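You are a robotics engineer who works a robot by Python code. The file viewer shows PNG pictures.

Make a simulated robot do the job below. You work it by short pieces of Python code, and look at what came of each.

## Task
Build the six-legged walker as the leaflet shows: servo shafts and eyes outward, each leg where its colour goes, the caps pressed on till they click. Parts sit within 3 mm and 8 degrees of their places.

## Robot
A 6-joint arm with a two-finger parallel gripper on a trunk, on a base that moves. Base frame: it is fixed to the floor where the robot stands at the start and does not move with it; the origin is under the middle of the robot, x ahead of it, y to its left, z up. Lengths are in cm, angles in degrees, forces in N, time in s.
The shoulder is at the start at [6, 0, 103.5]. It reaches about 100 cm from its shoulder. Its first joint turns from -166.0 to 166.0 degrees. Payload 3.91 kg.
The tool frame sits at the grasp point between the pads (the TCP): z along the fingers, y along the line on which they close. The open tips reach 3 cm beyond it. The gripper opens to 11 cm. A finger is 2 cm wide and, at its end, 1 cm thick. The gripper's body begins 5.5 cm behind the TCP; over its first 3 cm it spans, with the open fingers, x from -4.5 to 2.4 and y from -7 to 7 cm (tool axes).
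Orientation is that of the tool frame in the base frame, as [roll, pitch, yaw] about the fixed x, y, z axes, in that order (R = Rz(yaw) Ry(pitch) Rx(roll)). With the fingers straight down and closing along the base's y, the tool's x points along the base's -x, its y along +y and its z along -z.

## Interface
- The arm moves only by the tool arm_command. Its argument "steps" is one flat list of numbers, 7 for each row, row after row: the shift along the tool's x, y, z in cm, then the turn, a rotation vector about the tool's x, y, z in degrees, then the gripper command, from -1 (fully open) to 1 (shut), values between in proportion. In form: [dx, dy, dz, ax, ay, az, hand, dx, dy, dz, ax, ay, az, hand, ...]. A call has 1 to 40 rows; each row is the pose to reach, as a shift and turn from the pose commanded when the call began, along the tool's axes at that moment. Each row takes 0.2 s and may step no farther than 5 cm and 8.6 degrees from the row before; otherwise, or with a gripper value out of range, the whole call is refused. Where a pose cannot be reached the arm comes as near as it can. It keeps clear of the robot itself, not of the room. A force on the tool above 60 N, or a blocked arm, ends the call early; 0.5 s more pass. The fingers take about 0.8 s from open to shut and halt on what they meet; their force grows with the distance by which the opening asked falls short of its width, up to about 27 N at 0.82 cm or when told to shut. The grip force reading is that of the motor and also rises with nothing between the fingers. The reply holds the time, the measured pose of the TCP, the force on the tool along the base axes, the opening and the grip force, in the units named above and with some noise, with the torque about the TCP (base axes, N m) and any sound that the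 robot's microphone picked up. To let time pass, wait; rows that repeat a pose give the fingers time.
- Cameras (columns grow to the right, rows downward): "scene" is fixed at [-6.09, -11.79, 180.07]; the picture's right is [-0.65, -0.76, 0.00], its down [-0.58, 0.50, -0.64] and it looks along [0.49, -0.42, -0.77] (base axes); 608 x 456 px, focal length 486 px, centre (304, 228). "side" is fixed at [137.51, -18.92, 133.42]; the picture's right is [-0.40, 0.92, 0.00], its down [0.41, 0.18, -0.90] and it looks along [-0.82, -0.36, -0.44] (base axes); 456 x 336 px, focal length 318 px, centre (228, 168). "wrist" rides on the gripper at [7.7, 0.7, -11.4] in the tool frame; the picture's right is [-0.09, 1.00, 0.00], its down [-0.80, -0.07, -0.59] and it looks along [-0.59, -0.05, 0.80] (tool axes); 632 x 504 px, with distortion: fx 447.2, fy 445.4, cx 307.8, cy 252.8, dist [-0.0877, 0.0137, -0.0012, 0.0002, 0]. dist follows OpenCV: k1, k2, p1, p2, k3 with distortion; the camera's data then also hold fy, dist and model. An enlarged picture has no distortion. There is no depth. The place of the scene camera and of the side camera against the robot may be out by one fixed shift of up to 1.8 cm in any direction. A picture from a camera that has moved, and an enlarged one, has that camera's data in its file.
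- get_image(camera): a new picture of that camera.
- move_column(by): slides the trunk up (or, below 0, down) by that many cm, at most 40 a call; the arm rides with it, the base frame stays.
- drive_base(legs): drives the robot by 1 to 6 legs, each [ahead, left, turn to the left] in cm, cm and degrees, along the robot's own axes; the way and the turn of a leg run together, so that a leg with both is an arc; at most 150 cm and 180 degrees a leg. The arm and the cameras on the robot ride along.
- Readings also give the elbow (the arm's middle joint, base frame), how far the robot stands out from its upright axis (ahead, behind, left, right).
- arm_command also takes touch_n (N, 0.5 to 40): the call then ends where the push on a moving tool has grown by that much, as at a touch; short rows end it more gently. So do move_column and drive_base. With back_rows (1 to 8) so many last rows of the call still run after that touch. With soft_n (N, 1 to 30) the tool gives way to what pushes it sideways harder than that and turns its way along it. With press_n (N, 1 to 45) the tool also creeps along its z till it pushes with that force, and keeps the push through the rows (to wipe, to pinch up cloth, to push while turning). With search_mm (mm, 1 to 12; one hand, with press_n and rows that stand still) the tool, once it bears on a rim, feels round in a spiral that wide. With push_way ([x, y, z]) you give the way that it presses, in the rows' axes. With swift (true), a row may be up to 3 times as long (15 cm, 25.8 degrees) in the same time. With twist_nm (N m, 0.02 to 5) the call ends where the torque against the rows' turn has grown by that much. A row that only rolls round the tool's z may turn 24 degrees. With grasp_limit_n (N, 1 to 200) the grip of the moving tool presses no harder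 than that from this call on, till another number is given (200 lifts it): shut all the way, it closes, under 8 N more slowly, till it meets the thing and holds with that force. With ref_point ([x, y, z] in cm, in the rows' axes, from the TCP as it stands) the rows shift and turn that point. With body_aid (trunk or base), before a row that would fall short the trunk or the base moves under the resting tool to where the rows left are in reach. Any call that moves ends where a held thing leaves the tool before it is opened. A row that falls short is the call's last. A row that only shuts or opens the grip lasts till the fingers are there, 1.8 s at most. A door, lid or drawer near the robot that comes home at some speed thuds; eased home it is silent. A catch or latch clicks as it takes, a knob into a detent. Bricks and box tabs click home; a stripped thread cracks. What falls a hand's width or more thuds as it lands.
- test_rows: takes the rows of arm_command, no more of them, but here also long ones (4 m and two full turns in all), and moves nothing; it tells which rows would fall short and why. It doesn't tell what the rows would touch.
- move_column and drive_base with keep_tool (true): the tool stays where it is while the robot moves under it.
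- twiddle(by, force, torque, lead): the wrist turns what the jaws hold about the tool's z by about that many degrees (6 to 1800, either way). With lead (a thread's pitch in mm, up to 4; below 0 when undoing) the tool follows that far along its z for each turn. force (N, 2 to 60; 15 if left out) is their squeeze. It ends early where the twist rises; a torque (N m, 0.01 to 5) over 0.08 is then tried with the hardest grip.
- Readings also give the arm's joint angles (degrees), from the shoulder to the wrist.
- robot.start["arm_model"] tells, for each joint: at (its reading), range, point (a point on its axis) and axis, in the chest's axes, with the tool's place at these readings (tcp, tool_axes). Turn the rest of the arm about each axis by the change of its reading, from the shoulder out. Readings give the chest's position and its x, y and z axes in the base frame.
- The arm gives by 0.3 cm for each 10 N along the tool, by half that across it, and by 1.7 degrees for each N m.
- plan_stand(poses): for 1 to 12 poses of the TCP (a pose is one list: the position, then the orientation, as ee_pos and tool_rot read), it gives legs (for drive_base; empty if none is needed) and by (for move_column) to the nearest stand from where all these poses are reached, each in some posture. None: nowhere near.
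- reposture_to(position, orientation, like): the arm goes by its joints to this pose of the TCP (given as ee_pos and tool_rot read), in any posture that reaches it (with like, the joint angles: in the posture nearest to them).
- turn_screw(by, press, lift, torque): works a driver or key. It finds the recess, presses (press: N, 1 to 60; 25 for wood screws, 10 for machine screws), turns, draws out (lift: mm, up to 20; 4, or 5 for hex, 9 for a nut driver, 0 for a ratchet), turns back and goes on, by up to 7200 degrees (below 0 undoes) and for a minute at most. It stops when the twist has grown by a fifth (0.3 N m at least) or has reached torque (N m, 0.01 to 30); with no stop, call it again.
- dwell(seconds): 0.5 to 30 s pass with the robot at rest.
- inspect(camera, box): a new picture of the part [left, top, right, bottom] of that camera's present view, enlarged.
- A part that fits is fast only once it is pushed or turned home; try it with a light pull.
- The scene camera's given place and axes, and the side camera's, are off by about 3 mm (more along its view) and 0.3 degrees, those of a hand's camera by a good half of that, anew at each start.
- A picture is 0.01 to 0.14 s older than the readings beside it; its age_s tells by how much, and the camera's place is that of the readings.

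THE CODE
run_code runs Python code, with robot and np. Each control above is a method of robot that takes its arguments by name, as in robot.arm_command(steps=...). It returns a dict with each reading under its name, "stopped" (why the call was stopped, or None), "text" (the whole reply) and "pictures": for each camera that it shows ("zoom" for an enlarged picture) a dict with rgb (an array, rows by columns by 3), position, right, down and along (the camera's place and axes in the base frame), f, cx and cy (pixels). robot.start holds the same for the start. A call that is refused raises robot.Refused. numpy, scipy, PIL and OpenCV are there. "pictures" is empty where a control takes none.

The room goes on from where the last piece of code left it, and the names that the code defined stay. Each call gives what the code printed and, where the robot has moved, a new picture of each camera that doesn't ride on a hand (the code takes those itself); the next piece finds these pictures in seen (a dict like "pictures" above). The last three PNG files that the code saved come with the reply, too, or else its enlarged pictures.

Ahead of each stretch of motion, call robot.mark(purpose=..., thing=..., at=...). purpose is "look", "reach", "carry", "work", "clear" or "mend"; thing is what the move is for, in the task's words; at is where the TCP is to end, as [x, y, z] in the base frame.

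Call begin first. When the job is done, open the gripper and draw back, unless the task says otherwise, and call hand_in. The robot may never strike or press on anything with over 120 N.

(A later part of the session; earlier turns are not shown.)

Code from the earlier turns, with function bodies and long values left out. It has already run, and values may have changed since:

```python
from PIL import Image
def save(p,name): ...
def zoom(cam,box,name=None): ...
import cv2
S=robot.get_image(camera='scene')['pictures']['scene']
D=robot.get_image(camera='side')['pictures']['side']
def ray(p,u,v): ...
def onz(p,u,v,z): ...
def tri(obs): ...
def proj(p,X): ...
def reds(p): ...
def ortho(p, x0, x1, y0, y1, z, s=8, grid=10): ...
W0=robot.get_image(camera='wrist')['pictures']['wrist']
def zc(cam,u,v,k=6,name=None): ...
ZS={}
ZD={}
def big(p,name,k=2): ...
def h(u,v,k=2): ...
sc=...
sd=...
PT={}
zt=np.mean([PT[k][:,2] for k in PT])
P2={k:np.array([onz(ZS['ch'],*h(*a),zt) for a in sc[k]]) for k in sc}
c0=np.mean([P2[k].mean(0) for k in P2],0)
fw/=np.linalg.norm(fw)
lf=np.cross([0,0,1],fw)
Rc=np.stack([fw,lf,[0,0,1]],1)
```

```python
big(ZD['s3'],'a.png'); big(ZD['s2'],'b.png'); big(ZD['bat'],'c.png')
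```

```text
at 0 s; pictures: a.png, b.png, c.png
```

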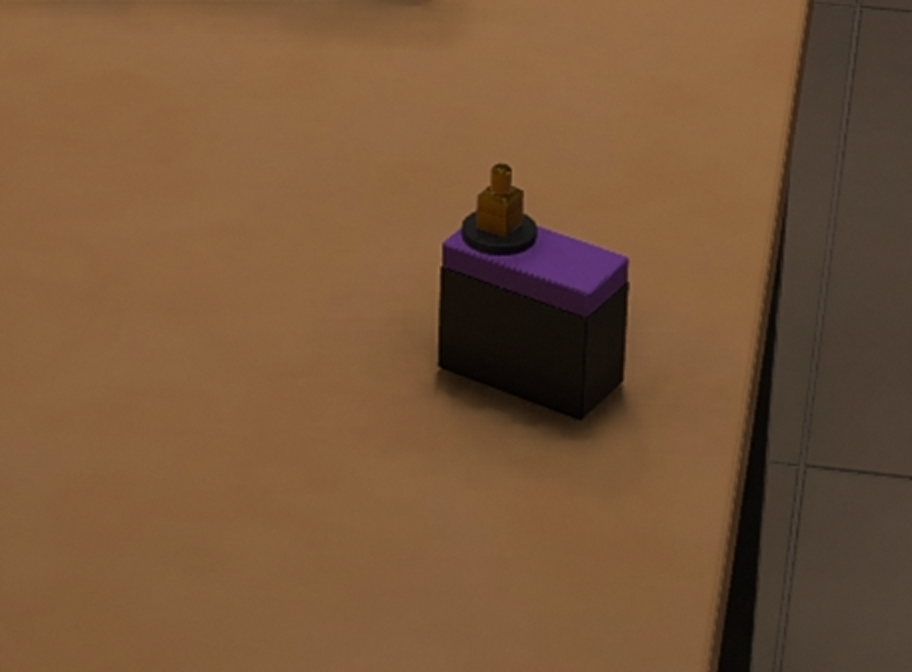

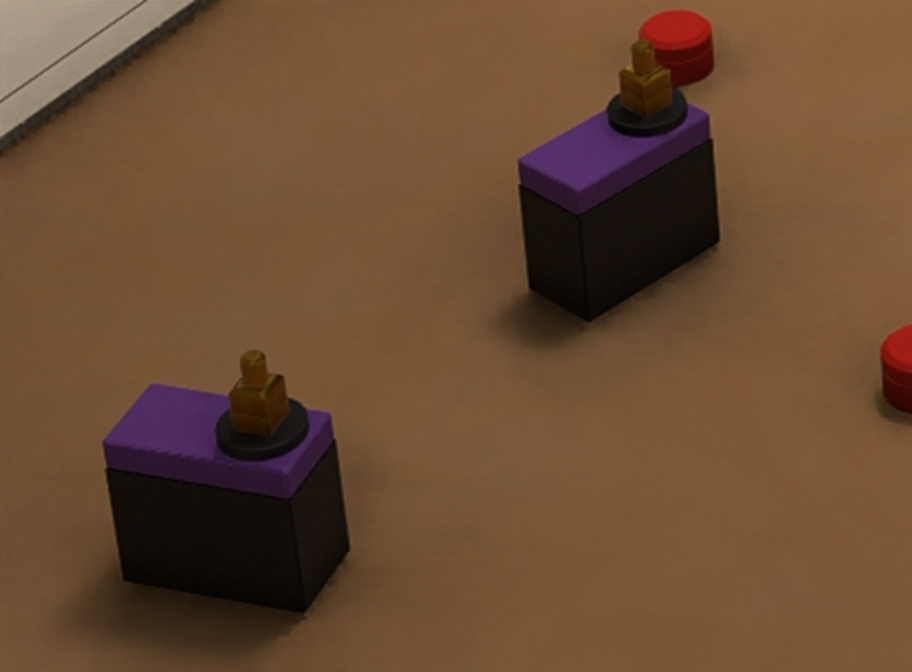

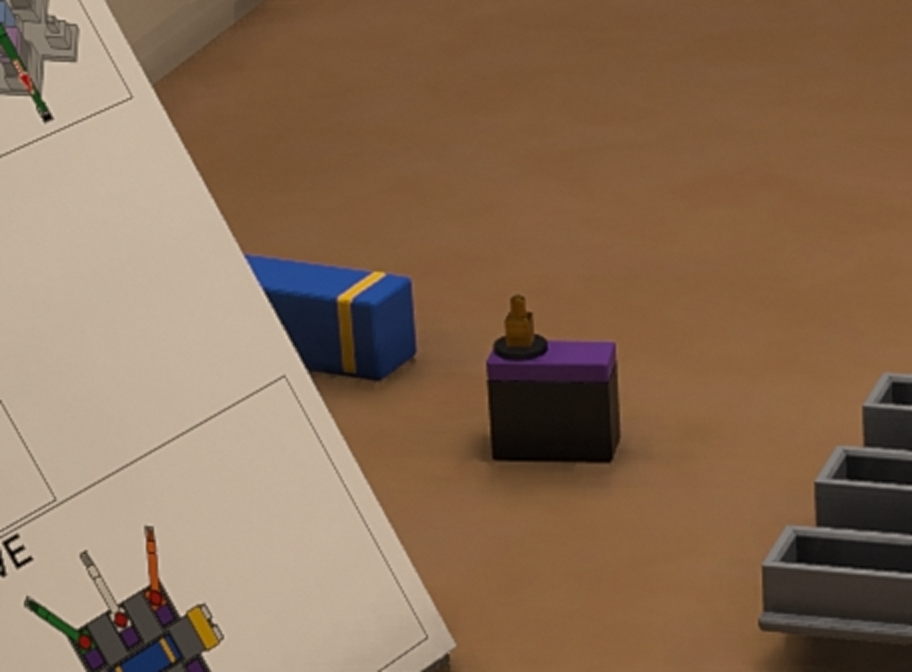

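```python
from scipy.ndimage import map_coordinates, gaussian_filter
from scipy.optimize import least_squares
from scipy.spatial.transform import Rotation as Rot
def Rz(a): return Rot.from_euler('z',a,degrees=True).as_matrix()
def T4(R=np.eye(3),p=(0,0,0)):
    T=np.eye(4);T[:3,:3]=R;T[:3,3]=p;return T
def ap(T,X): return np.asarray(X,float)@T[:3,:3].T+T[:3,3]
# primitives: ('b',lo,hi,T or None, edges?) ; ('c',cx,cy,r,z0,z1)
def box_edges(lo,hi,n=10,which='all'):
    P=[];Tn=[]
    t=np.linspace(0.12,0.88,n)
    for ax in range(3):
        o=[a for a in range(3) if a!=ax]
        for i in (0,1):
            for j in (0,1):
                if which=='top' and (ax==2 or j==0): continue
                if which=='nobot' and (ax!=2 and j==0): continue
                X=np.zeros((n,3));X[:,ax]=lo[ax]+t*(hi[ax]-lo[ax]);X[:,o[0]]=(lo,hi)[i][o[0]];X[:,o[1]]=(lo,hi)[j][o[1]]
                d=np.zeros((n,3));d[:,ax]=1;P.append(X);Tn.append(d)
    return np.vstack(P),np.vstack(Tn)
def circ(cx,cy,r,z,n=24):
    a=np.arange(n)*2*np.pi/n
    return np.stack([cx+r*np.cos(a),cy+r*np.sin(a),np.full(n,z)],1),np.stack([-np.sin(a),np.cos(a),0*a],1)
def seg(a,b,n=8):
    a=np.array(a,float);b=np.array(b,float);t=np.linspace(.12,.88,n)[:,None]
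    return a+t*(b-a),np.tile((b-a)/np.linalg.norm(b-a),(n,1))
def cat(L): return np.vstack([l[0] for l in L]),np.vstack([l[1] for l in L])
def hidden(X,C,solids,eps=0.03):
    # X pts, C camera, both in the solids' frame
    hid=np.zeros(len(X),bool)
    for s in solids:
        Xs,Cs=X,C
        if s[0]=='T':
            Ti=np.linalg.inv(s[1]); hid|=hidden(ap(Ti,X),ap(Ti,C),s[2],eps); continue
        d=Cs-Xs; d=np.where(np.abs(d)<1e-9,1e-9,d)
        if s[0]=='b':
            lo=np.array(s[1])+eps;hi=np.array(s[2])-eps
            t1=(lo-Xs)/d;t2=(hi-Xs)/d
            a=np.minimum(t1,t2).max(1);b=np.maximum(t1,t2).min(1)
        else:
            _,cx,cy,r,z0,z1=s; q=Xs[:,:2]-[cx,cy];A=(d[:,:2]**2).sum(1);B=(q*d[:,:2]).sum(1);Cc=(q**2).sum(1)-(r-eps)**2
            disc=B*B-A*Cc; sq=np.sqrt(np.maximum(disc,0))
            t1=(z0+eps-Xs[:,2])/d[:,2];t2=(z1-eps-Xs[:,2])/d[:,2]
            a=np.maximum((-B-sq)/A,np.minimum(t1,t2));b=np.minimum((-B+sq)/A,np.maximum(t1,t2));b=np.where(disc>0,b,-1)
        hid|=(b>np.maximum(a,0))&(a<1)
    return hid
def prep(p):
    if '_g' not in p:
        p['_g']=gaussian_filter(np.sqrt(p['rgb'].astype(np.float32)+4),(0.8,0.8,0))
    return p['_g']
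def search(p,uv,nn,w,thr=0.06):
    g=prep(p); s=np.arange(-w-1,w+1.01,0.5); tt=np.stack([-nn[:,1],nn[:,0]],1)
    prof=0
    for k in (-1.5,0,1.5):
        Q=uv[:,None,:]+s[None,:,None]*nn[:,None,:]+k*tt[:,None,:]
        prof=prof+np.stack([map_coordinates(g[...,c],[Q[...,1],Q[...,0]],order=1,mode='nearest') for c in range(3)],-1)/3
    G=np.linalg.norm(prof[:,2:]-prof[:,:-2],axis=-1); s=s[1:-1]
    Gw=G*np.exp(-0.5*(s/(0.8*w))**2)
    loc=np.zeros_like(G,bool); loc[:,1:-1]=(G[:,1:-1]>=G[:,:-2])&(G[:,1:-1]>=G[:,2:])
    i=np.argmax(Gw*loc,1); ok=loc[np.arange(len(i)),i]; i=np.clip(i,1,len(s)-2); r_=np.arange(len(i))
    a,b,c=G[r_,i-1],G[r_,i],G[r_,i+1]; off=0.5*(a-c)/np.minimum(a-2*b+c,-1e-9)
    return s[i]+0.5*np.clip(off,-1,1),b,ok&(b>thr)
def fit(model,x0,pics,free=None,ws=(12,8,5,3,2.5),occ=None,prior=None,draw=None,camf=None,verbose=False):
    # model(x)->(T,pts,tangents,solids)
    x=np.array(x0,float); free=list(range(len(x))) if free is None else list(free)
    def cam(p,x): return p if camf is None else camf(p,x)
    for w in ws:
        T,P,Tn,sol=model(x); obs=[]
        for p0 in pics:
            p=cam(p0,x); Pw=ap(T,P); C=np.array(p['position'],float)
            vis=~hidden(P,ap(np.linalg.inv(T),C),sol)
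            oc=(occ or [])+p0.get('occ',[])
            if oc: vis&=~hidden(Pw,C,oc,eps=0)
            uv=proj(p,Pw); t=proj(p,ap(T,P+0.01*Tn))-uv; t/=np.linalg.norm(t,axis=1)[:,None]+1e-12; nn=np.stack([t[:,1],-t[:,0]],1)
            H_,W_=p['rgb'].shape[:2]
            vis&=(uv[:,0]>4)&(uv[:,0]<W_-5)&(uv[:,1]>4)&(uv[:,1]<H_-5)&((Pw-C)@np.array(p['along'])>1)
            idx=np.where(vis)[0]
            if len(idx)==0: obs.append((p0,idx,np.zeros((0,2)),np.zeros((0,2)),np.zeros(0))); continue
            s,g,ok=search(p0,uv[idx],nn[idx],w); idx=idx[ok]
            obs.append((p0,idx,uv[idx]+s[ok,None]*nn[idx],nn[idx],np.minimum(g[ok]/0.4,1)**0.5))
        def res(y):
            xx=x.copy();xx[free]=y;T,P,_,_=model(xx);Pw=ap(T,P)
            r=[((proj(cam(p0,xx),Pw[idx])-q)*n).sum(1)*wt for p0,idx,q,n,wt in obs if len(idx)]
            if prior: r.append(np.array([(xx[i]-m)/sg for i,m,sg in prior]))
            return np.concatenate(r)
        so=least_squares(res,x[free],loss='soft_l1' if w>4 else 'cauchy',f_scale=max(0.6,w/6),diff_step=None,x_scale=1.0); x[free]=so.x
    r=so.fun; info=dict(n=len(r),med=round(float(np.median(np.abs(r))),2),inl=round(float(np.mean(np.abs(r)<1.2)),2))
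    try: info['sd']=np.sqrt(np.diag(np.linalg.inv(so.jac.T@so.jac)))*0.7
    except Exception: pass
    if draw:
        T,P,Tn,sol=model(x); ims=[]
        for p0,idx,q,n,wt in obs:
            if len(idx)==0: continue
            k=2; im=cv2.resize(p0['rgb'],None,fx=k,fy=k,interpolation=cv2.INTER_CUBIC)
            im=(255*(im/255.)**0.7).astype(np.uint8)
            uv=proj(cam(p0,x),ap(T,P[idx]))
            for a in uv: cv2.circle(im,(int(round((a[0]+.5)*k-.5)),int(round((a[1]+.5)*k-.5))),1,(0,255,255),-1)
            lo=np.maximum((uv.min(0)*k-40).astype(int),0);hi=(uv.max(0)*k+40).astype(int)
            ims.append(im[lo[1]:hi[1],lo[0]:hi[0]])
        if isinstance(draw,list): draw+=ims
        else: tile(ims,draw)
    return x,info
def tile(ims,name,maxw=1300):
    rows=[];cur=[];w=0
    for im in ims:
        if cur and w+im.shape[1]>maxw: rows.append(cur);cur=[];w=0
        cur.append(im);w+=im.shape[1]
    rows.append(cur)
    Wd=max(sum(i.shape[1] for i in r) for r in rows);out=[]
    for r in rows:
        H_=max(i.shape[0] for i in r);o=np.zeros((H_,Wd,3),np.uint8);c=0
        for i in r: o[:i.shape[0],c:c+i.shape[1]]=i;c+=i.shape[1]
        out.append(o)
    Image.fromarray(np.vstack(out)).save(name)
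for n,a,b in [('bot',(555,653),(624,380)),('top',(533,555),(628,259)),('top2',(496,490),(587,292)),('top3',(672,418),(444,243)),('pin',(633,407),(501,169))]:
    print(n,tri([(ZS['s3'],*h(*a)),(ZD['s3'],*h(*b))]))
for n,a,b in [('bot',(314,753),(620,437)),('botb',(226,719),(611,461)),('pin',(357,481),(518,299)),('batbot',(666,545),(380,379)),('battop',(690,462),(366,306))]:
    print(n,tri([(ZS['bat'],*h(*a)),(ZD['bat'],*h(*b))]))
```

```text
bot (array([ 63.66, -41.24,  82.46]), [0.23, 0.23])
top (array([ 63.65, -41.28,  85.82]), [0.24, 0.24])
top2 (array([ 65.52, -41.64,  85.89]), [0.26, 0.26])
top3 (array([ 64.78, -45.48,  85.85]), [0.24, 0.24])
pin (array([ 64.09, -44.36,  87.78]), [0.24, 0.24])
bot (array([ 35.18, -79.35,  82.44]), [0.24, 0.24])
botb (array([ 37.04, -78.63,  82.42]), [0.26, 0.26])
pin (array([ 37.22, -81.72,  87.75]), [0.24, 0.24])
batbot (array([ 34.08, -89.51,  82.43]), [0.25, 0.25])
battop (array([ 34.2 , -89.68,  85.11]), [0.33, 0.33])
at 0 s; pictures: none, as the robot has not moved
```

```python
ZT=82.44
def pose(x): return T4(Rot.from_euler('xyz',[x[4],x[5],x[3]],degrees=True).as_matrix(),x[:3])
# servo: x=[x,y,z,yaw,rx,ry, L,W,H,Hb,sx,rc,hc,sq,hs,rp,hp,ins]
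SV=[4,2,3.4,2.8,1.1,0.9,3.6,0.8,4.6,0.25,5.35,0.02]
def m_servo(x):
    L,W,H,Hb,sx,rc,hc,sq,hs,rp,hp,ins=x[6:18]
    b1=((-L/2,-W/2,0),(L/2,W/2,Hb)); b2=((-L/2+ins,-W/2+ins,Hb),(L/2-ins,W/2-ins,H)); b3=((sx-sq/2,-sq/2,hc),(sx+sq/2,sq/2,hs))
    E=[box_edges(*b1),box_edges(*b2,which='top'),circ(sx,0,rc,H),circ(sx,0,rc,hc),box_edges(*b3,n=4),circ(sx,0,rp,hp,12)]
    P,Tn=cat(E)
    return pose(x),P,Tn,[('b',*b1),('b',*b2),('b',*b3),('c',sx,0,rc,H,hc),('c',sx,0,rp,hs,hp)]
def init_servo(p,pin,far):
    a=onz(p,*h(*pin),ZT+5.35); b=onz(p,*h(*far),ZT+3.4); d=(a-b)[:2]; d/=np.linalg.norm(d)
    return [a[0]-1.1*d[0],a[1]-1.1*d[1],ZT,np.degrees(np.arctan2(d[1],d[0])),0,0]
ini={'A':('s3',(633,407),(514,522)),'B':('bat',(357,481),(291,635)),'C':('s2',(624,377),(590,353)),'D':('s1',(698,575),(798,572)),'E':('s1',(319,361),(455,403)),'F':('s1',(828,191),(825,179))}
SERV={};ims=[]
for k,(pn,pin,far) in ini.items():
    x,info=fit(m_servo,init_servo(ZS[pn],pin,far)+SV,[ZS[pn]],free=[0,1,3],ws=(8,5,3,2.5),draw=ims); SERV[k]=x; print(k,x[:4],info)
tile(ims,'a.png')
def m_box(x):
    L,W,H=x[6:9]; b=((-L/2,-W/2,0),(L/2,W/2,H)); P,Tn=box_edges(*b,n=14); return pose(x),P,Tn,[('b',*b)]
p=ZS['bat']; cs=[onz(p,*h(*a),ZT) for a in [(666,545),(766,612),(1026,375)]]; print(cs)
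for H in (2.6,2.8,3.0,3.2): print(H,[onz(p,*h(*a),ZT+H) for a in [(690,462),(795,530),(1056,291),(953,227)]])
p=ZS['head']
for H in (3.6,4.0,4.4): print(H,[onz(p,*h(*a),ZT+H) for a in [(498,376),(527,439),(721,415),(691,353)]])
print([onz(p,*h(*a),ZT) for a in [(549,545),(640,536)]])
```

```text
A [ 64.24 -43.05  82.44 -99.06] {'n': 184, 'med': 0.95, 'inl': 0.62, 'sd': array([0.01, 0.01, 0.35])}
B [ 36.76 -80.5   82.44 -68.4 ] {'n': 183, 'med': 0.4, 'inl': 0.87, 'sd': array([0.01, 0.01, 0.17])}
C [ 77.59 -60.44  82.44 163.94] {'n': 191, 'med': 0.37, 'inl': 0.84, 'sd': array([0.01, 0.01, 0.17])}
D [ 89.54 -62.03  82.44 100.54] {'n': 182, 'med': 0.4, 'inl': 0.81, 'sd': array([0.01, 0.01, 0.29])}
E [101.57 -59.3   82.44  61.13] {'n': 189, 'med': 0.83, 'inl': 0.69, 'sd': array([0.01, 0.01, 0.54])}
F [100.27 -72.24  82.44 151.59] {'n': 213, 'med': 0.47, 'inl': 0.86, 'sd': array([0.01, 0.01, 0.19])}
Traceback (most recent call last):
  File "code12", line 19, in <module>
    tile(ims,'a.png')
    ~~~~^^^^^^^^^^^^^
  File "code11", line 112, in tile
    H_=max(i.shape[0] for i in r);o=np.zeros((H_,Wd,3),np.uint8);c=0
ValueError: max() iterable argument is empty
at 0 s; pictures: none, as the robot has not moved
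```

```python
import inspect as _i
_fit0=fit
class DL(list):
    def __bool__(self): return True
ims=DL()
for k,(pn,pin,far) in ini.items():
    x=SERV[k]
    x,info=fit(m_servo,x,[ZS[pn]],free=[0,1,3],ws=(12,12,8,5,3,2.5),draw=ims); SERV[k]=x; print(k,x[:4],info)
tile(ims,'a.png')
def m_box(x):
    L,W,H=x[6:9]; b=((-L/2,-W/2,0),(L/2,W/2,H)); P,Tn=box_edges(*b,n=14); return pose(x),P,Tn,[('b',*b)]
p=ZS['bat']; cs=[onz(p,*h(*a),ZT) for a in [(666,545),(766,612),(1026,375)]]; print(cs)
for H in (2.6,2.8,3.0,3.2): print(H,[onz(p,*h(*a),ZT+H) for a in [(690,462),(795,530),(1056,291),(953,227)]])
p=ZS['head']
for H in (3.6,4.0,4.4): print(H,[onz(p,*h(*a),ZT+H) for a in [(498,376),(527,439),(721,415),(691,353)]])
print([onz(p,*h(*a),ZT) for a in [(549,545),(640,536)]])
```

```text
A [ 64.24 -43.06  82.44 -99.21] {'n': 184, 'med': 1.0, 'inl': 0.64, 'sd': array([0.01, 0.01, 0.37])}
B [ 36.76 -80.5   82.44 -68.4 ] {'n': 183, 'med': 0.4, 'inl': 0.87, 'sd': array([0.01, 0.01, 0.17])}
C [ 77.59 -60.44  82.44 163.94] {'n': 191, 'med': 0.37, 'inl': 0.84, 'sd': array([0.01, 0.01, 0.17])}
D [ 89.54 -62.03  82.44 100.54] {'n': 182, 'med': 0.4, 'inl': 0.81, 'sd': array([0.01, 0.01, 0.29])}
E [101.57 -59.31  82.44  61.06] {'n': 189, 'med': 0.83, 'inl': 0.69, 'sd': array([0.01, 0.01, 0.53])}
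F [100.27 -72.24  82.44 151.59] {'n': 213, 'med': 0.47, 'inl': 0.86, 'sd': array([0.01, 0.01, 0.19])}
[array([ 33.96, -89.19,  82.44]), array([ 31.32, -89.38,  82.44]), array([ 31.95, -99.17,  82.44])]
2.6 [array([ 34.08, -89.32,  85.04]), array([ 31.38, -89.55,  85.04]), array([ 32.05, -99.34,  85.04]), array([ 34.75, -99.14,  85.04])]
2.8 [array([ 33.99, -89.16,  85.24]), array([ 31.3 , -89.38,  85.24]), array([ 31.97, -99.15,  85.24]), array([ 34.66, -98.96,  85.24])]
3.0 [array([ 33.91, -89.  ,  85.44]), array([ 31.22, -89.22,  85.44]), array([ 31.89, -98.97,  85.44]), array([ 34.57, -98.78,  85.44])]
3.2 [array([ 33.82, -88.83,  85.64]), array([ 31.14, -89.06,  85.64]), array([ 31.81, -98.78,  85.64]), array([ 34.49, -98.59,  85.64])]
3.6 [array([  46.97, -101.8 ,   86.04]), array([  45.16, -100.69,   86.04]), array([  42.74, -104.74,   86.04]), array([  44.54, -105.85,   86.04])]
4.0 [array([  46.75, -101.42,   86.44]), array([  44.94, -100.31,   86.44]), array([  42.54, -104.34,   86.44]), array([  44.32, -105.45,   86.44])]
4.4 [array([  46.52, -101.04,   86.84]), array([ 44.72, -99.93,  86.84]), array([  42.33, -103.95,   86.84]), array([  44.11, -105.05,   86.84])]
[array([  44.44, -101.72,   82.44]), array([  43.23, -103.59,   82.44])]
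at 0 s; pictures: a.png
```

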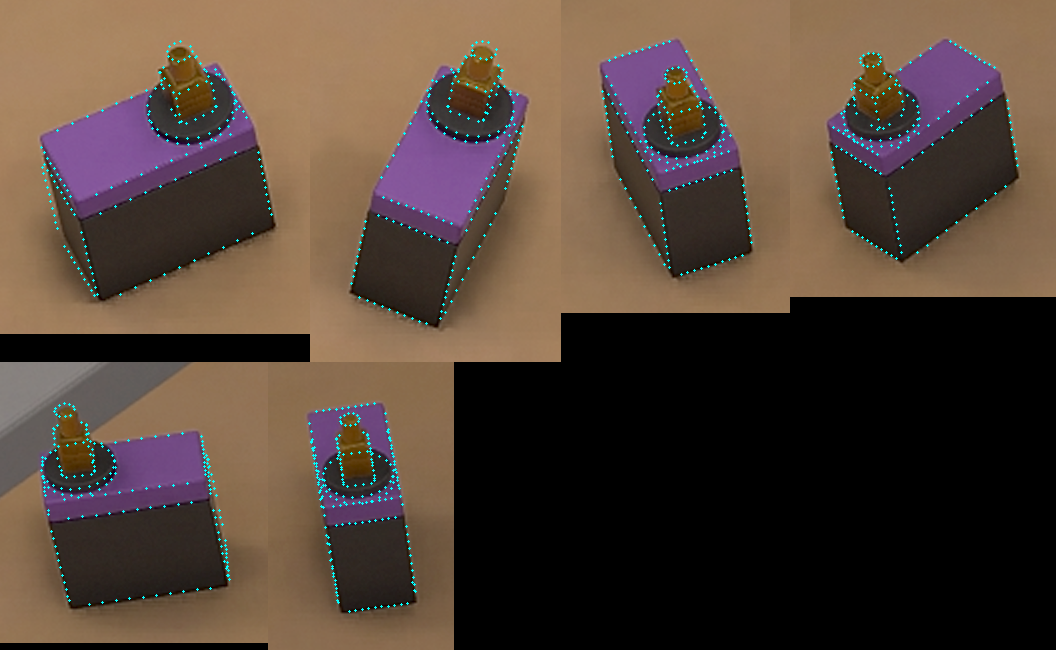

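```python
dims=[]
for k,(pn,pin,far) in ini.items():
    x,info=fit(m_servo,SERV[k],[ZS[pn]],free=[0,1,3]+list(range(6,18)),ws=(5,3,2.5,2),prior=[(6+i,SV[i],0.05) for i in range(12)]); dims.append(x[6:]); print(k,x[:4],x[6:],info['med'])
print(np.median(dims,0))
x,info=fit(m_box,[33.0,-94.15,ZT,-86,0,0,10,2.8,2.8],[ZS['bat']],free=[0,1,3,6,7,8],draw='a.png'); print(x,info); BAT=x
# legs
p=ZS['l1'];q=ZD['legs']
for n,a,b in [('hub c',(674,214),(339,385)),('hubcorner',(591,223),(366,397)),('hubc2',(650,140),(304,392)),('kneeA',(517,347),(490,344)),('kneeB',(472,419),(531,352)),('foot',(360,717),(562,603)),('rack',(553,236),(363,423)),('rack2',(615,150),(298,421)),('g hub',(947,378),(364,339))]:
    print(n,tri([(p,*h(*a)),(q,*h(*b))]))
for n,a,b in [('TL',(292.5,42),(15,124)),('TR',(398.5,114),(135.5,91))]: print(n,tri([(S,*a),(D,*b)]))
big(ZS['l2'],'b.png');big(ZS['l3'],'c.png')
```

```text
A [  64.2   -43.1    82.44 -101.26] [3.99 2.02 3.42 2.87 1.   0.88 3.73 0.79 4.65 0.21 5.35 0.02] 0.19
B [ 36.75 -80.49  82.44 -68.44] [4.01 2.01 3.43 2.87 1.07 0.89 3.65 0.8  4.59 0.24 5.23 0.01] 0.19
C [ 77.56 -60.43  82.44 164.19] [4.01 1.99 3.43 2.89 0.86 0.94 3.46 0.77 4.58 0.21 5.2  0.01] 0.15
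D [ 89.51 -62.    82.44  99.88] [ 3.98  1.99  3.42  2.85  1.02  0.84  3.47  0.78  4.68  0.23  5.34 -0.  ] 0.17
E [101.52 -59.23  82.44  62.44] [4.   2.   3.46 2.88 1.01 0.86 3.49 0.75 4.72 0.23 5.31 0.  ] 0.34
F [100.13 -72.16  82.44 151.57] [3.8  2.01 3.6  2.88 0.97 0.9  3.6  0.76 4.75 0.21 5.35 0.01] 0.25
[4.   2.   3.43 2.88 1.   0.89 3.55 0.78 4.67 0.22 5.32 0.01]
[ 33.   -94.19  82.44 -85.67   0.     0.    10.01   2.76   2.74] {'n': 124, 'med': 0.12, 'inl': 0.96, 'sd': array([0.01, 0.01, 0.08, 0.02, 0.01, 0.02])}
hub c (array([ 18.67, -65.89,  89.84]), [0.22, 0.22])
hubcorner (array([ 19.5 , -64.57,  89.86]), [0.19, 0.19])
hubc2 (array([ 19.96, -66.7 ,  89.88]), [0.21, 0.21])
kneeA (array([ 18.12, -60.56,  91.89]), [0.2, 0.2])
kneeB (array([ 17.76, -59.13,  91.65]), [0.27, 0.27])
foot (array([ 17.41, -57.8 ,  82.5 ]), [0.19, 0.19])
rack (array([ 20.02, -64.4 ,  89.05]), [0.27, 0.27])
rack2 (array([ 20.51, -66.65,  88.98]), [0.25, 0.25])
g hub (array([ 13.38, -67.04,  89.78]), [0.23, 0.23])
TL (array([ 92.49, -91.91, 109.48]), [0.56, 0.56])
TR (array([ 51.25, -90.38, 108.96]), [0.25, 0.25])
at 0 s; pictures: a.png, b.png, c.png
```

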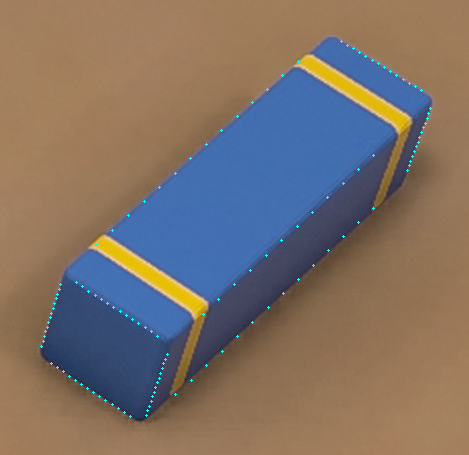

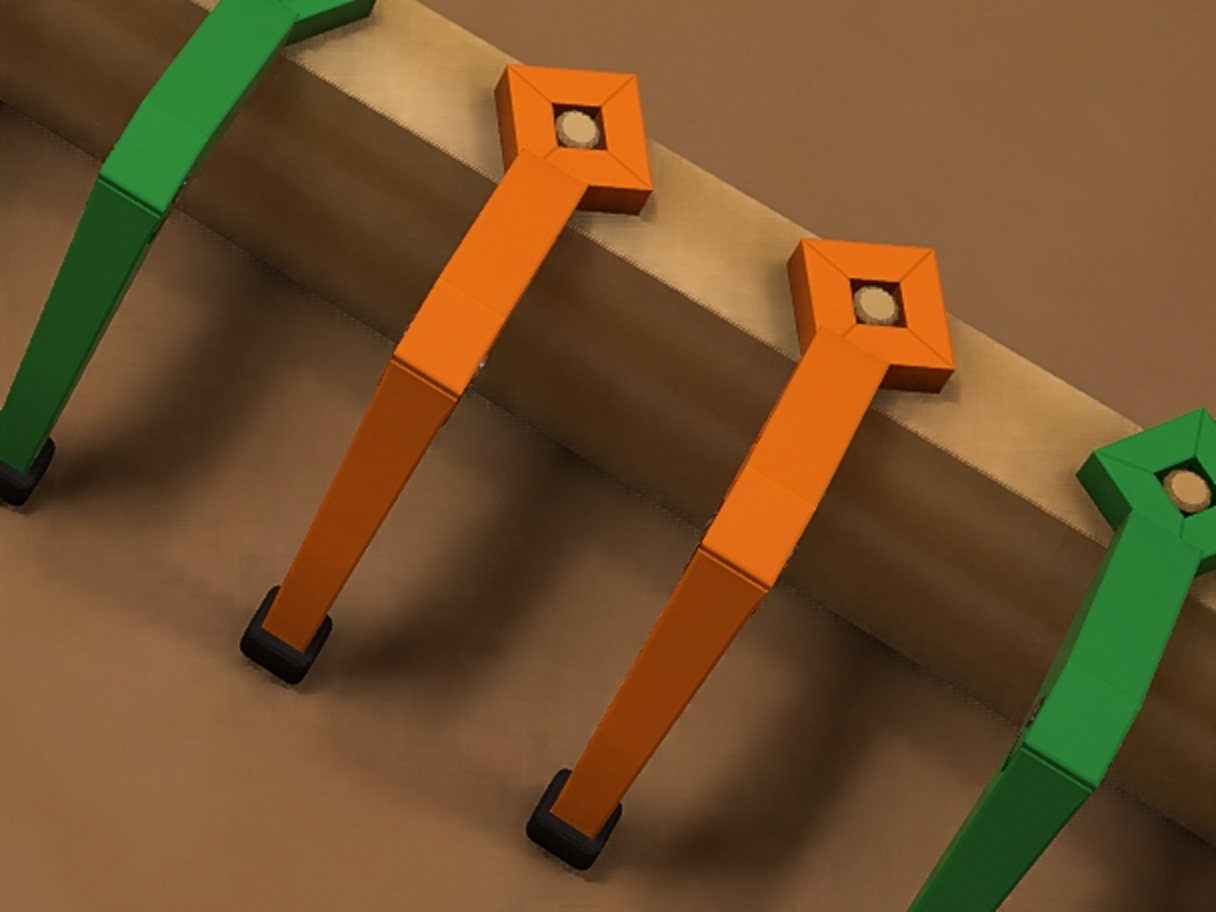

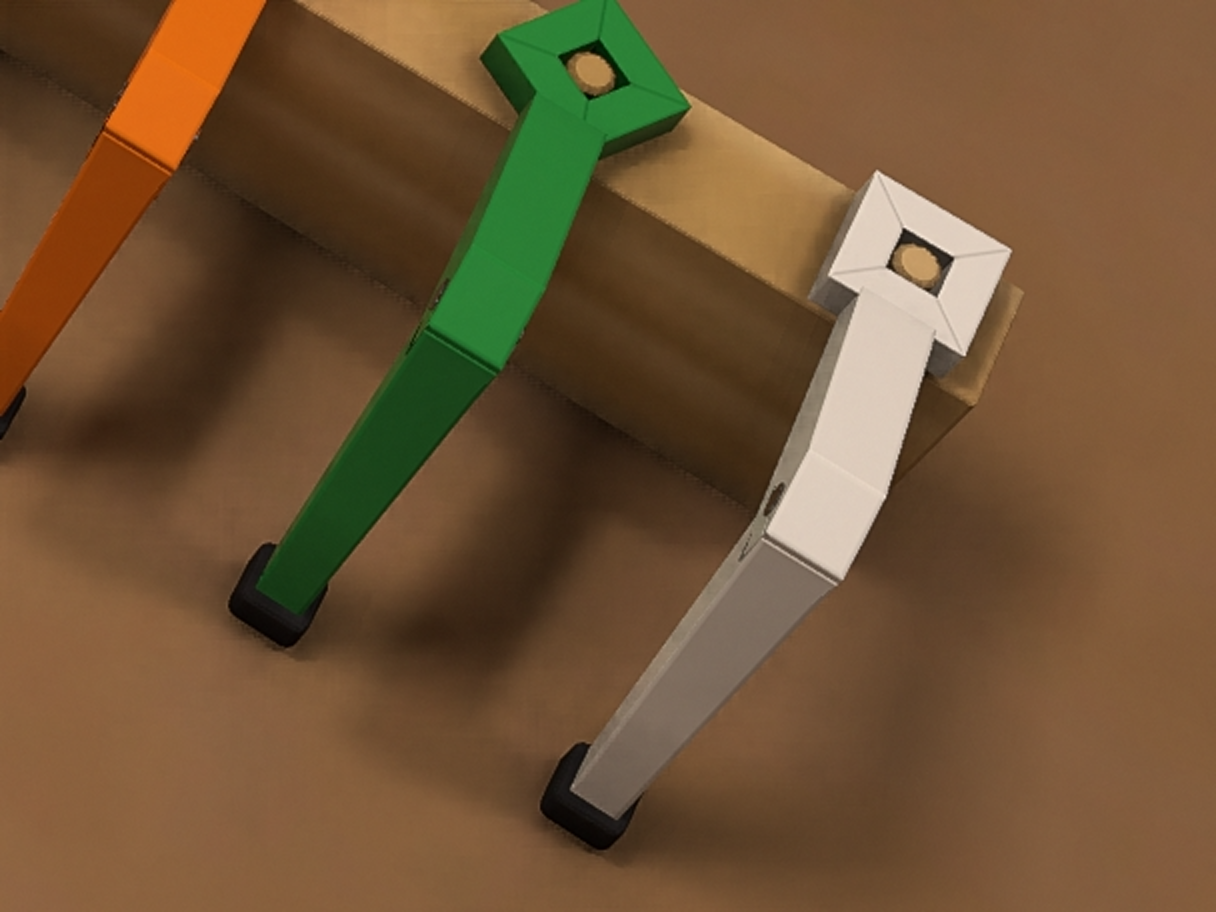

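```python
SV=[4,2,3.42,2.87,1.0,0.89,3.6,0.78,4.67,0.22,5.32,0.01]
for k,(pn,pin,far) in ini.items():
    x=SERV[k].copy();x[6:]=SV
    if k=='A': x[:4]=[64.2,-43.1,ZT,-101.26]
    if k=='E': x[:4]=[101.52,-59.23,ZT,62.4]
    SERV[k],info=fit(m_servo,x,[ZS[pn]],free=[0,1,3],ws=(5,3,2.5)); print(k,SERV[k][:4],info['med'])
AM=robot.start['arm_model']
JI=[0,1,3,4,5,6]
def fk(q,full=False):
    T=np.eye(4);pts=[]
    for n,j in enumerate(JI):
        a=np.array(AM['axis'][j]);a/=np.linalg.norm(a);p=np.array(AM['point'][j]);pts.append(ap(T,p))
        R=Rot.from_rotvec(a*np.radians(q[n]-AM['at'][j])).as_matrix();T=T@T4(R,p-R@p)
    Tt=T@T4(np.array(AM['tool_axes']).T,AM['tcp'])
    return (Tt,np.array(pts)) if full else Tt
LO=np.array([AM['range'][j][0] for j in JI]);HI=np.array([AM['range'][j][1] for j in JI])
def ik(T,q0):
    def f(q):
        A=fk(q);return np.r_[A[:3,3]-T[:3,3],30*Rot.from_matrix(A[:3,:3]@T[:3,:3].T).as_rotvec()]
    s=least_squares(f,np.clip(q0,LO+.1,HI-.1),bounds=(LO,HI));return s.x,np.linalg.norm(s.fun)
def Rdown(psi,tilt=0):
    # psi: azimuth of tool +x ; tilt>0 leans the wrist toward tool +x
    R=np.array([[np.cos(np.radians(psi)),np.sin(np.radians(psi)),0],[np.sin(np.radians(psi)),-np.cos(np.radians(psi)),0],[0,0,-1]]).T
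    return R@Rot.from_euler('y',-tilt,degrees=True).as_matrix()
def rpy(R): return list(Rot.from_matrix(R).as_euler('xyz',degrees=True))
def P6(p,psi,tilt=0): return [float(v) for v in list(p)+rpy(Rdown(psi,tilt))]
print(Rdown(180,20)[:,2])
print('wall',onz(S,608,248,0),onz(S,400,152,0),' table back',onz(S,608,262,ZT),onz(S,400,153,ZT))
for nm,L in dict(head=[P6((44.5,-103,88),149)],all=[P6((33,-94,87),94),P6((100.1,-72.2,87),151),P6((41,-60.7,90),12),P6((-8,-70,92),102)],far=[P6((20,-112,88),100)]).items():
    r=robot.plan_stand(poses=L); print(nm,r['text'])
z=zoom('side',[345,95,456,336],'a.png')
for x_ in (10,15,20):
    for uv in [(372,172),(446,178),(372,135),(440,140)]:
        o,d=ray(D,*uv); print(x_,uv,o+d*(x_-o[0])/d[0])
```

```text
A [  64.19  -43.1    82.44 -101.26] 0.26
B [ 36.75 -80.5   82.44 -68.68] 0.3
C [ 77.57 -60.43  82.44 163.99] 0.22
D [ 89.52 -62.    82.44  99.46] 0.22
E [101.54 -59.23  82.44  62.82] 0.41
F [100.23 -72.22  82.44 151.61] 0.31
[ 0.34 -0.   -0.94]
wall [   6.46 -209.01    0.  ] [ 114.89 -185.19    0.  ]  table back [  -1.46 -114.57   82.44] [  59.2  -105.47   82.44]
head legs: [[15.0, -45.0, 0.0], [0.0, 0.0, -30.0]]
by: -10.0
all legs: [[37.5, -37.5, 0.0], [0.0, 0.0, -15.0]]
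by: -10.0
far legs: [[15.0, -45.0, 0.0], [0.0, 0.0, -30.0]]
by: -10.0
10 (372, 172) [ 10.   -11.47  75.35]
10 (446, 178) [10.   13.42 77.93]
10 (372, 135) [ 10.   -14.32  90.69]
10 (440, 140) [10.    7.89 92.09]
15 (372, 172) [ 15.   -11.76  77.62]
15 (446, 178) [15.   12.16 80.11]
15 (372, 135) [ 15.   -14.5   92.36]
15 (440, 140) [15.    6.84 93.71]
20 (372, 172) [ 20.   -12.06  79.9 ]
20 (446, 178) [20.   10.89 82.28]
20 (372, 135) [ 20.   -14.68  94.04]
20 (440, 140) [20.    5.78 95.34]
at 0 s; pictures: scene, side, a.png
```

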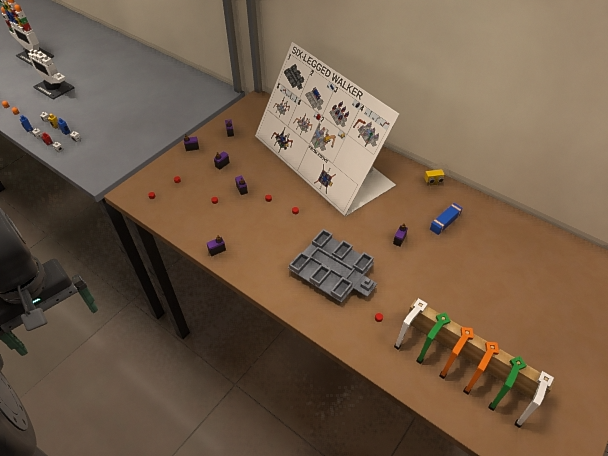

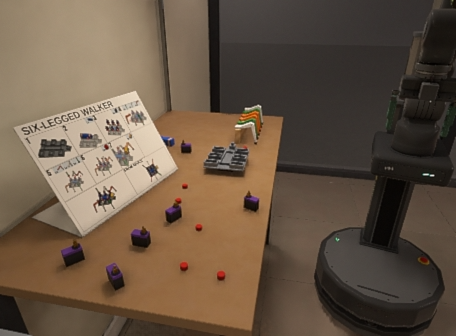

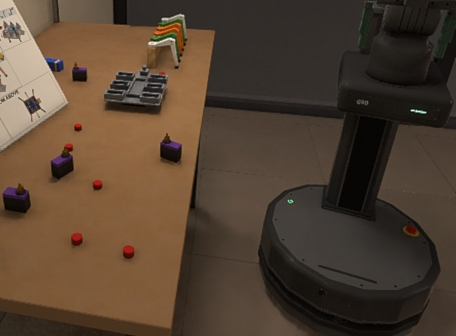

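```python
L=[]
for i in range(8):
    r=robot.get_image(camera='wrist'); p=r['pictures']['wrist']
    L.append(np.r_[p['position'],p['right'],p['along']])
L=np.array(L); print(np.round(L.mean(0),4).tolist()); print(np.round(L.std(0),4).tolist()); print(list(r.keys())); print(r['text'])
print(p['dist'].tolist())
r=robot.inspect(camera='wrist',box=[100,150,205,234]); z=r['pictures']['zoom']; print({k:(v.tolist() if hasattr(v,'tolist') else v) for k,v in z.items() if k!='rgb'}); print(list(r.keys()))
r=robot.test_rows(steps=[0,0,1,0,0,0,-1]); print(r['text'],list(r.keys()))
z2=zoom('wrist',[430,130,560,234]); z3=zoom('wrist',[0,0,632,504])
print({k:(v.tolist() if hasattr(v,'tolist') else v) for k,v in z3.items() if k!='rgb'})
tile([z['rgb'],z2['rgb']],'a.png')
```

```text
[42.66, -6.3, 120.49, 0.0896, 0.996, -0.0003, 0.592, -0.0536, -0.8042]
[0.0, 0.0, 0.0, 0.0, 0.0, 0.0, 0.0, 0.0, 0.0]
['stopped', 'text', 'taken', 'pictures']
taken
[-0.0877, 0.0137, -0.0012, 0.0002, 0.0]
{'position': [42.66, -6.3, 120.49], 'right': [0.0896, 0.996, -0.0003], 'down': [0.801, -0.0719, 0.5944], 'along': [0.592, -0.0536, -0.8042], 'f': 2581.1, 'cx': 1227.9, 'cy': 611.1, 'age_s': 0.045}
['stopped', 'text', '5.77 times; it has an f, cx and cy of its own', 'pictures']
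every row is in reach ['stopped', 'text', 'every row is in reach', 'pictures']
{'position': [42.66, -6.3, 120.49], 'right': [0.0896, 0.996, -0.0003], 'down': [0.801, -0.0719, 0.5944], 'along': [0.592, -0.0536, -0.8042], 'f': 413.3, 'cx': 307.3, 'cy': 251.9, 'age_s': 0.045}
at 0 s; pictures: scene, side, a.png
```

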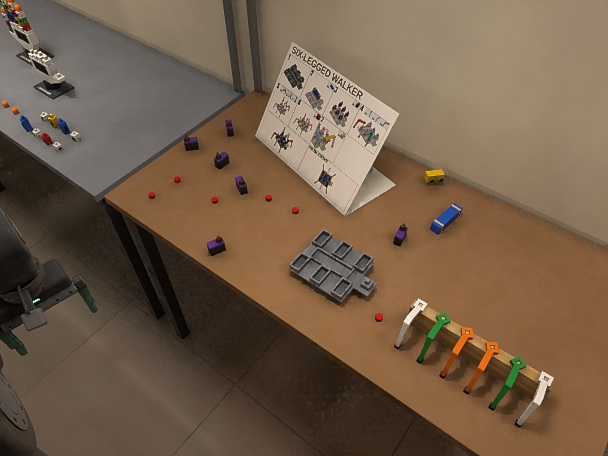

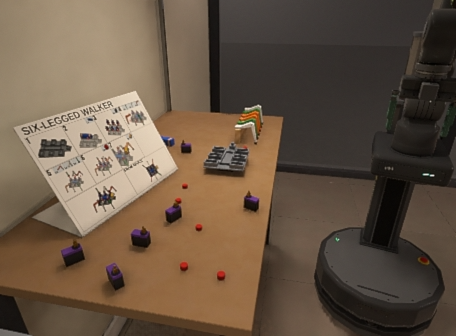

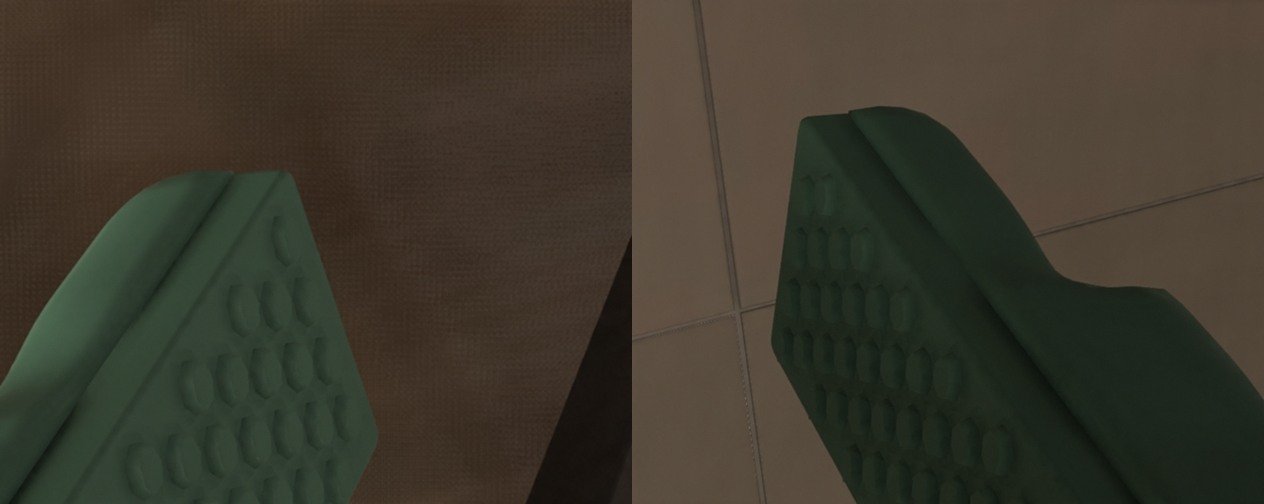

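```python
def Tof(r): return T4(Rot.from_euler('xyz',r['tool_rot'],degrees=True).as_matrix(),r['ee_pos'])
def Tcam(p):
    R=np.stack([p['right'],p['down'],p['along']],1); U,_,Vt=np.linalg.svd(R); return T4(U@Vt,p['position'])
def withT(p,T):
    q=dict(p); q['position']=T[:3,3];q['right']=T[:3,0];q['down']=T[:3,1];q['along']=T[:3,2]; return q
T0=Tof(robot.start); X0=np.linalg.inv(T0)@Tcam(W0); print(np.round(X0,4).tolist())
FZ=[z,z2] if z['f']>2000 else None
zl=zoom('wrist',[100,150,205,234]); zr=z2
for p,uv in [(zl,(290,172)),(zl,(377,440)),(zr,(171,118)),(zr,(139,345))]:
    q=withT(p,X0); o,d=ray(q,*uv); s=np.sign(d[1])*5.5
    print(onz(q,*uv,3.0), o+d*(s-o[1])/d[1])
tgt=37*np.array([0.9795,0.2015])+(-49.55+23)*np.array([-0.2015,0.9795]); th=np.radians(-78.4)
V=np.array([[np.sin(th),-(1-np.cos(th))],[1-np.cos(th),np.sin(th)]])/th
al=np.linalg.solve(V,tgt); print(tgt,al)
tcp=np.r_[tgt+Rz(-78.4)[:2,:2]@np.array([50.25,-7]),108.9]
robot.mark(purpose='reach',thing='battery',at=[float(v) for v in tcp])
r=robot.drive_base(legs=[[float(al[0]),float(al[1]),-78.4]]); print(r['text'])
W1=robot.get_image(camera='wrist')['pictures']['wrist']; save(W1,'a.png')
```

```text
[[-0.0879, -0.8011, -0.5921, 7.5912], [0.9961, -0.0705, -0.0525, 0.6668], [0.0003, -0.5944, 0.8042, -11.56], [0.0, 0.0, 0.0, 1.0]]
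[ 0.77 -5.81  3.  ] [ 1.1  -5.5   2.31]
[-1.21 -5.83  3.  ] [-0.77 -5.5   2.27]
[0.78 5.63 3.  ] [0.96 5.5  2.61]
[-1.19  5.62  3.  ] [-0.98  5.5   2.65]
[ 41.59 -18.55] [47.58 12.89]
time_s: 4.0
ee_pos: [44.44, -69.63, 108.98]
tool_rot: [-179.9, -0.1, 101.5]
ft_force: [0.2, 0.0, 0.8]
torque: [0.04, -0.02, 0.02]
opening: 10.98
grasp_force: 0.0
joint angles: [0.6, 22.0, 0.0, 85.7, 0.0, 72.3, -0.5]
elbow: [45.08, -36.07, 145.19]
trunk travel left (down, up): [-45.0, 9.0]
robot x, y, heading: [41.51, -19.16, -78.6]
stands out: [54.8, 28.0, 28.0, 28.0]
chest position: [41.46, -18.97, 103.47]
chest axes: [[0.1988, -0.98, -0.0009], [0.98, 0.1988, 0.0001], [0.0, -0.0009, 1.0]]
cut short: leg 1
at 4 s; pictures: scene, side, a.png
```

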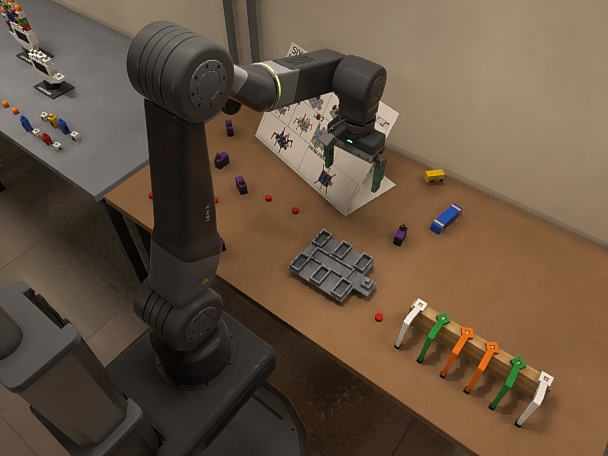

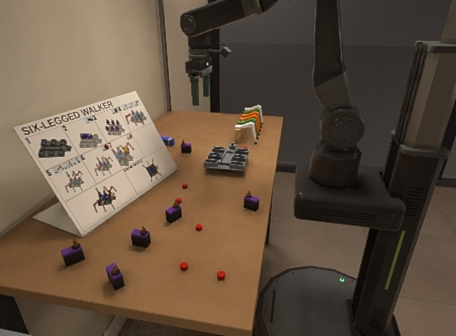

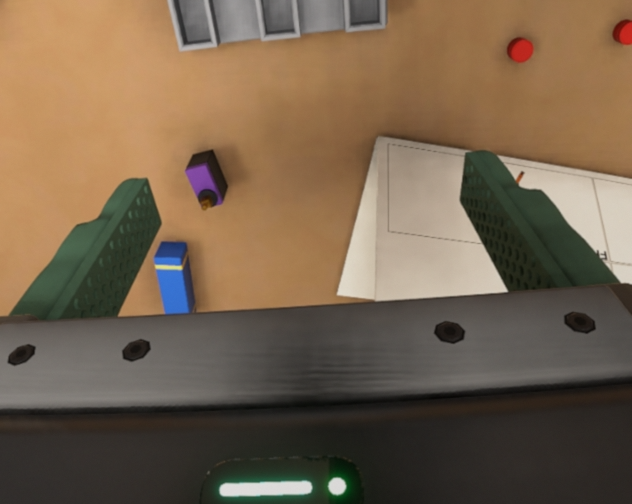

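```python
print(r['stopped'],[k for k in r.keys()])
last=r
T1=Tof(r); X1=np.linalg.inv(T1)@Tcam(W1); print(np.round(X1,4).tolist())
def wz(X,k=4,name=None):
    # wrist enlargement round a base-frame point
    p=robot.get_image(camera='wrist')['pictures']['wrist']; u,v=proj(p,X)[0]; return zc('wrist',u,v,k,name)
V1=dict(B=zc('wrist',207,180,5),bat=zc('wrist',175,270,5),ch=zoom('wrist',[160,0,400,191]),ch1=zc('wrist',200,30,5),ch2=zc('wrist',280,30,5),ch3=zc('wrist',365,30,5),cap=zc('wrist',570,45,4))
p=V1['B']; Image.fromarray(p['rgb']).save('a.png'); save(V1['ch'],'b.png')
print(proj(p,ap(pose(SERV['B']),[[1,0,5.32],[-2,1,0],[-2,-1,0],[-2,1,3.42],[-2,-1,3.42]])))
zs=zoom('side',[270,120,420,240],'c.png')
```

```text
None ['stopped', 'text', 'time_s', 'ee_pos', 'tool_rot', 'ft_force', 'torque', 'opening', 'grasp_force', 'joint angles', 'elbow', 'trunk travel left (down, up)', 'robot x, y, heading', 'stands out', 'chest position', 'chest axes', 'cut short', 'pictures']
[[-0.0915, -0.7998, -0.5932, 7.6739], [0.9958, -0.0748, -0.0527, 0.7819], [-0.0023, -0.5956, 0.8033, -11.548], [0.0, 0.0, 0.0, 1.0]]
[[308.9  352.11]
 [349.65  54.48]
 [247.85  81.63]
 [315.06 132.94]
 [206.05 161.44]]
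at 4 s; pictures: a.png, b.png, c.png
```

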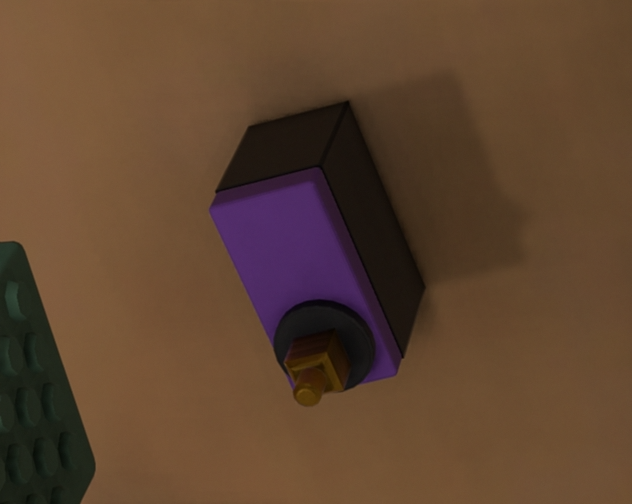

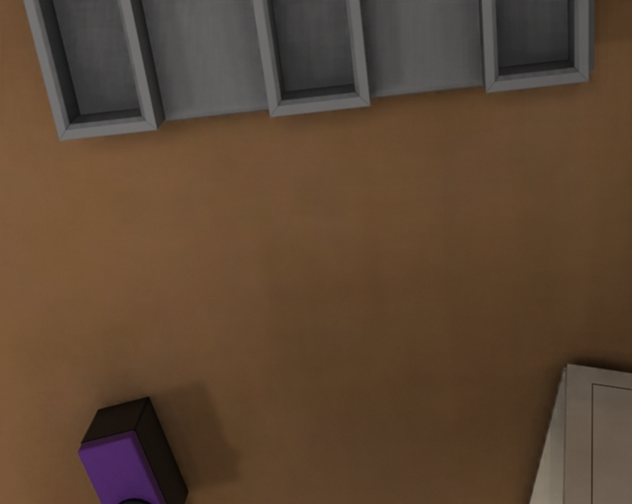

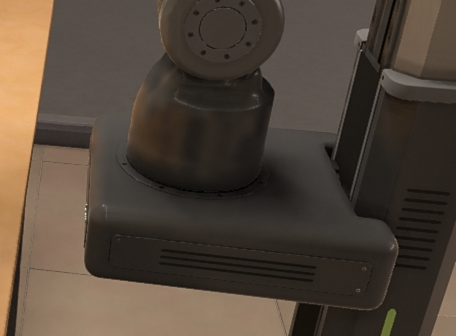

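```python
# chassis: origin at plate top centre, x to the head. dims: ow,ol (outer half), iw,il (inner half), hp, tl,tw (tray outer half), til,tiw, ht
CH=[1.38,2.38,1.08,2.08,1.5,5.38,1.8,5.08,1.5,1.0]
PK={'LF':(6,4.5),'LM':(0,4.5),'LR':(-6,4.5),'RF':(6,-4.5),'RM':(0,-4.5),'RR':(-6,-4.5)}
def rect(cx,cy,a,b,z,n=8):
    c=[(cx-a,cy-b,z),(cx+a,cy-b,z),(cx+a,cy+b,z),(cx-a,cy+b,z)]
    return cat([seg(c[i-1],c[i],n) for i in range(4)])
def walls(cx,cy,a,b,ia,ib,H):
    return [('b',(cx-a,cy-b,-.1),(cx-ia,cy+b,H)),('b',(cx+ia,cy-b,-.1),(cx+a,cy+b,H)),('b',(cx-a,cy-b,-.1),(cx+a,cy-ib,H)),('b',(cx-a,cy+ib,-.1),(cx+a,cy+b,H))]
def m_ch(x):
    ow,ol,iw,il,hp,tl,tw,til,tiw,ht=x[6:16];E=[];sol=[]
    for cx,cy in PK.values():
        E+=[rect(cx,cy,ow,ol,hp),rect(cx,cy,ow,ol,0,5),rect(cx,cy,iw,il,0,5)]
        E+=[seg((cx+i*ow,cy+j*ol,0),(cx+i*ow,cy+j*ol,hp),3) for i in(-1,1) for j in (-1,1)]
        sol+=walls(cx,cy,ow,ol,iw,il,hp-0.0)
    E+=[rect(0,0,tl,tw,ht,12),rect(0,0,tl,tw,0,8),rect(0,0,til,tiw,0,8)]; sol+=walls(0,0,tl,tw,til,tiw,ht)
    P,Tn=cat(E); return pose(x),P,Tn,sol
x,info=fit(m_ch,[41.06,-60.69,85.06,-167.66,0,0]+CH,[ZS['ch']],free=[0,1,2,3]+list(range(6,16)),ws=(6,4,3,2.5),draw='a.png'); print(x,info); CHS=x
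big(V1['ch2'],'b.png')
```

```text
[  41.05  -60.65   85.14 -167.79    0.      0.      1.4     2.4     1.03    2.03    1.48    5.4     1.81    5.03    1.44    0.98] {'n': 417, 'med': 0.18, 'inl': 0.99, 'sd': array([0.02, 0.02, 0.04, 0.02, 0.  , 0.  , 0.01, 0.01, 0.01, 0.01, 0.01, 0.01, 0.01, 0.01])}
at 4 s; pictures: a.png, b.png
```

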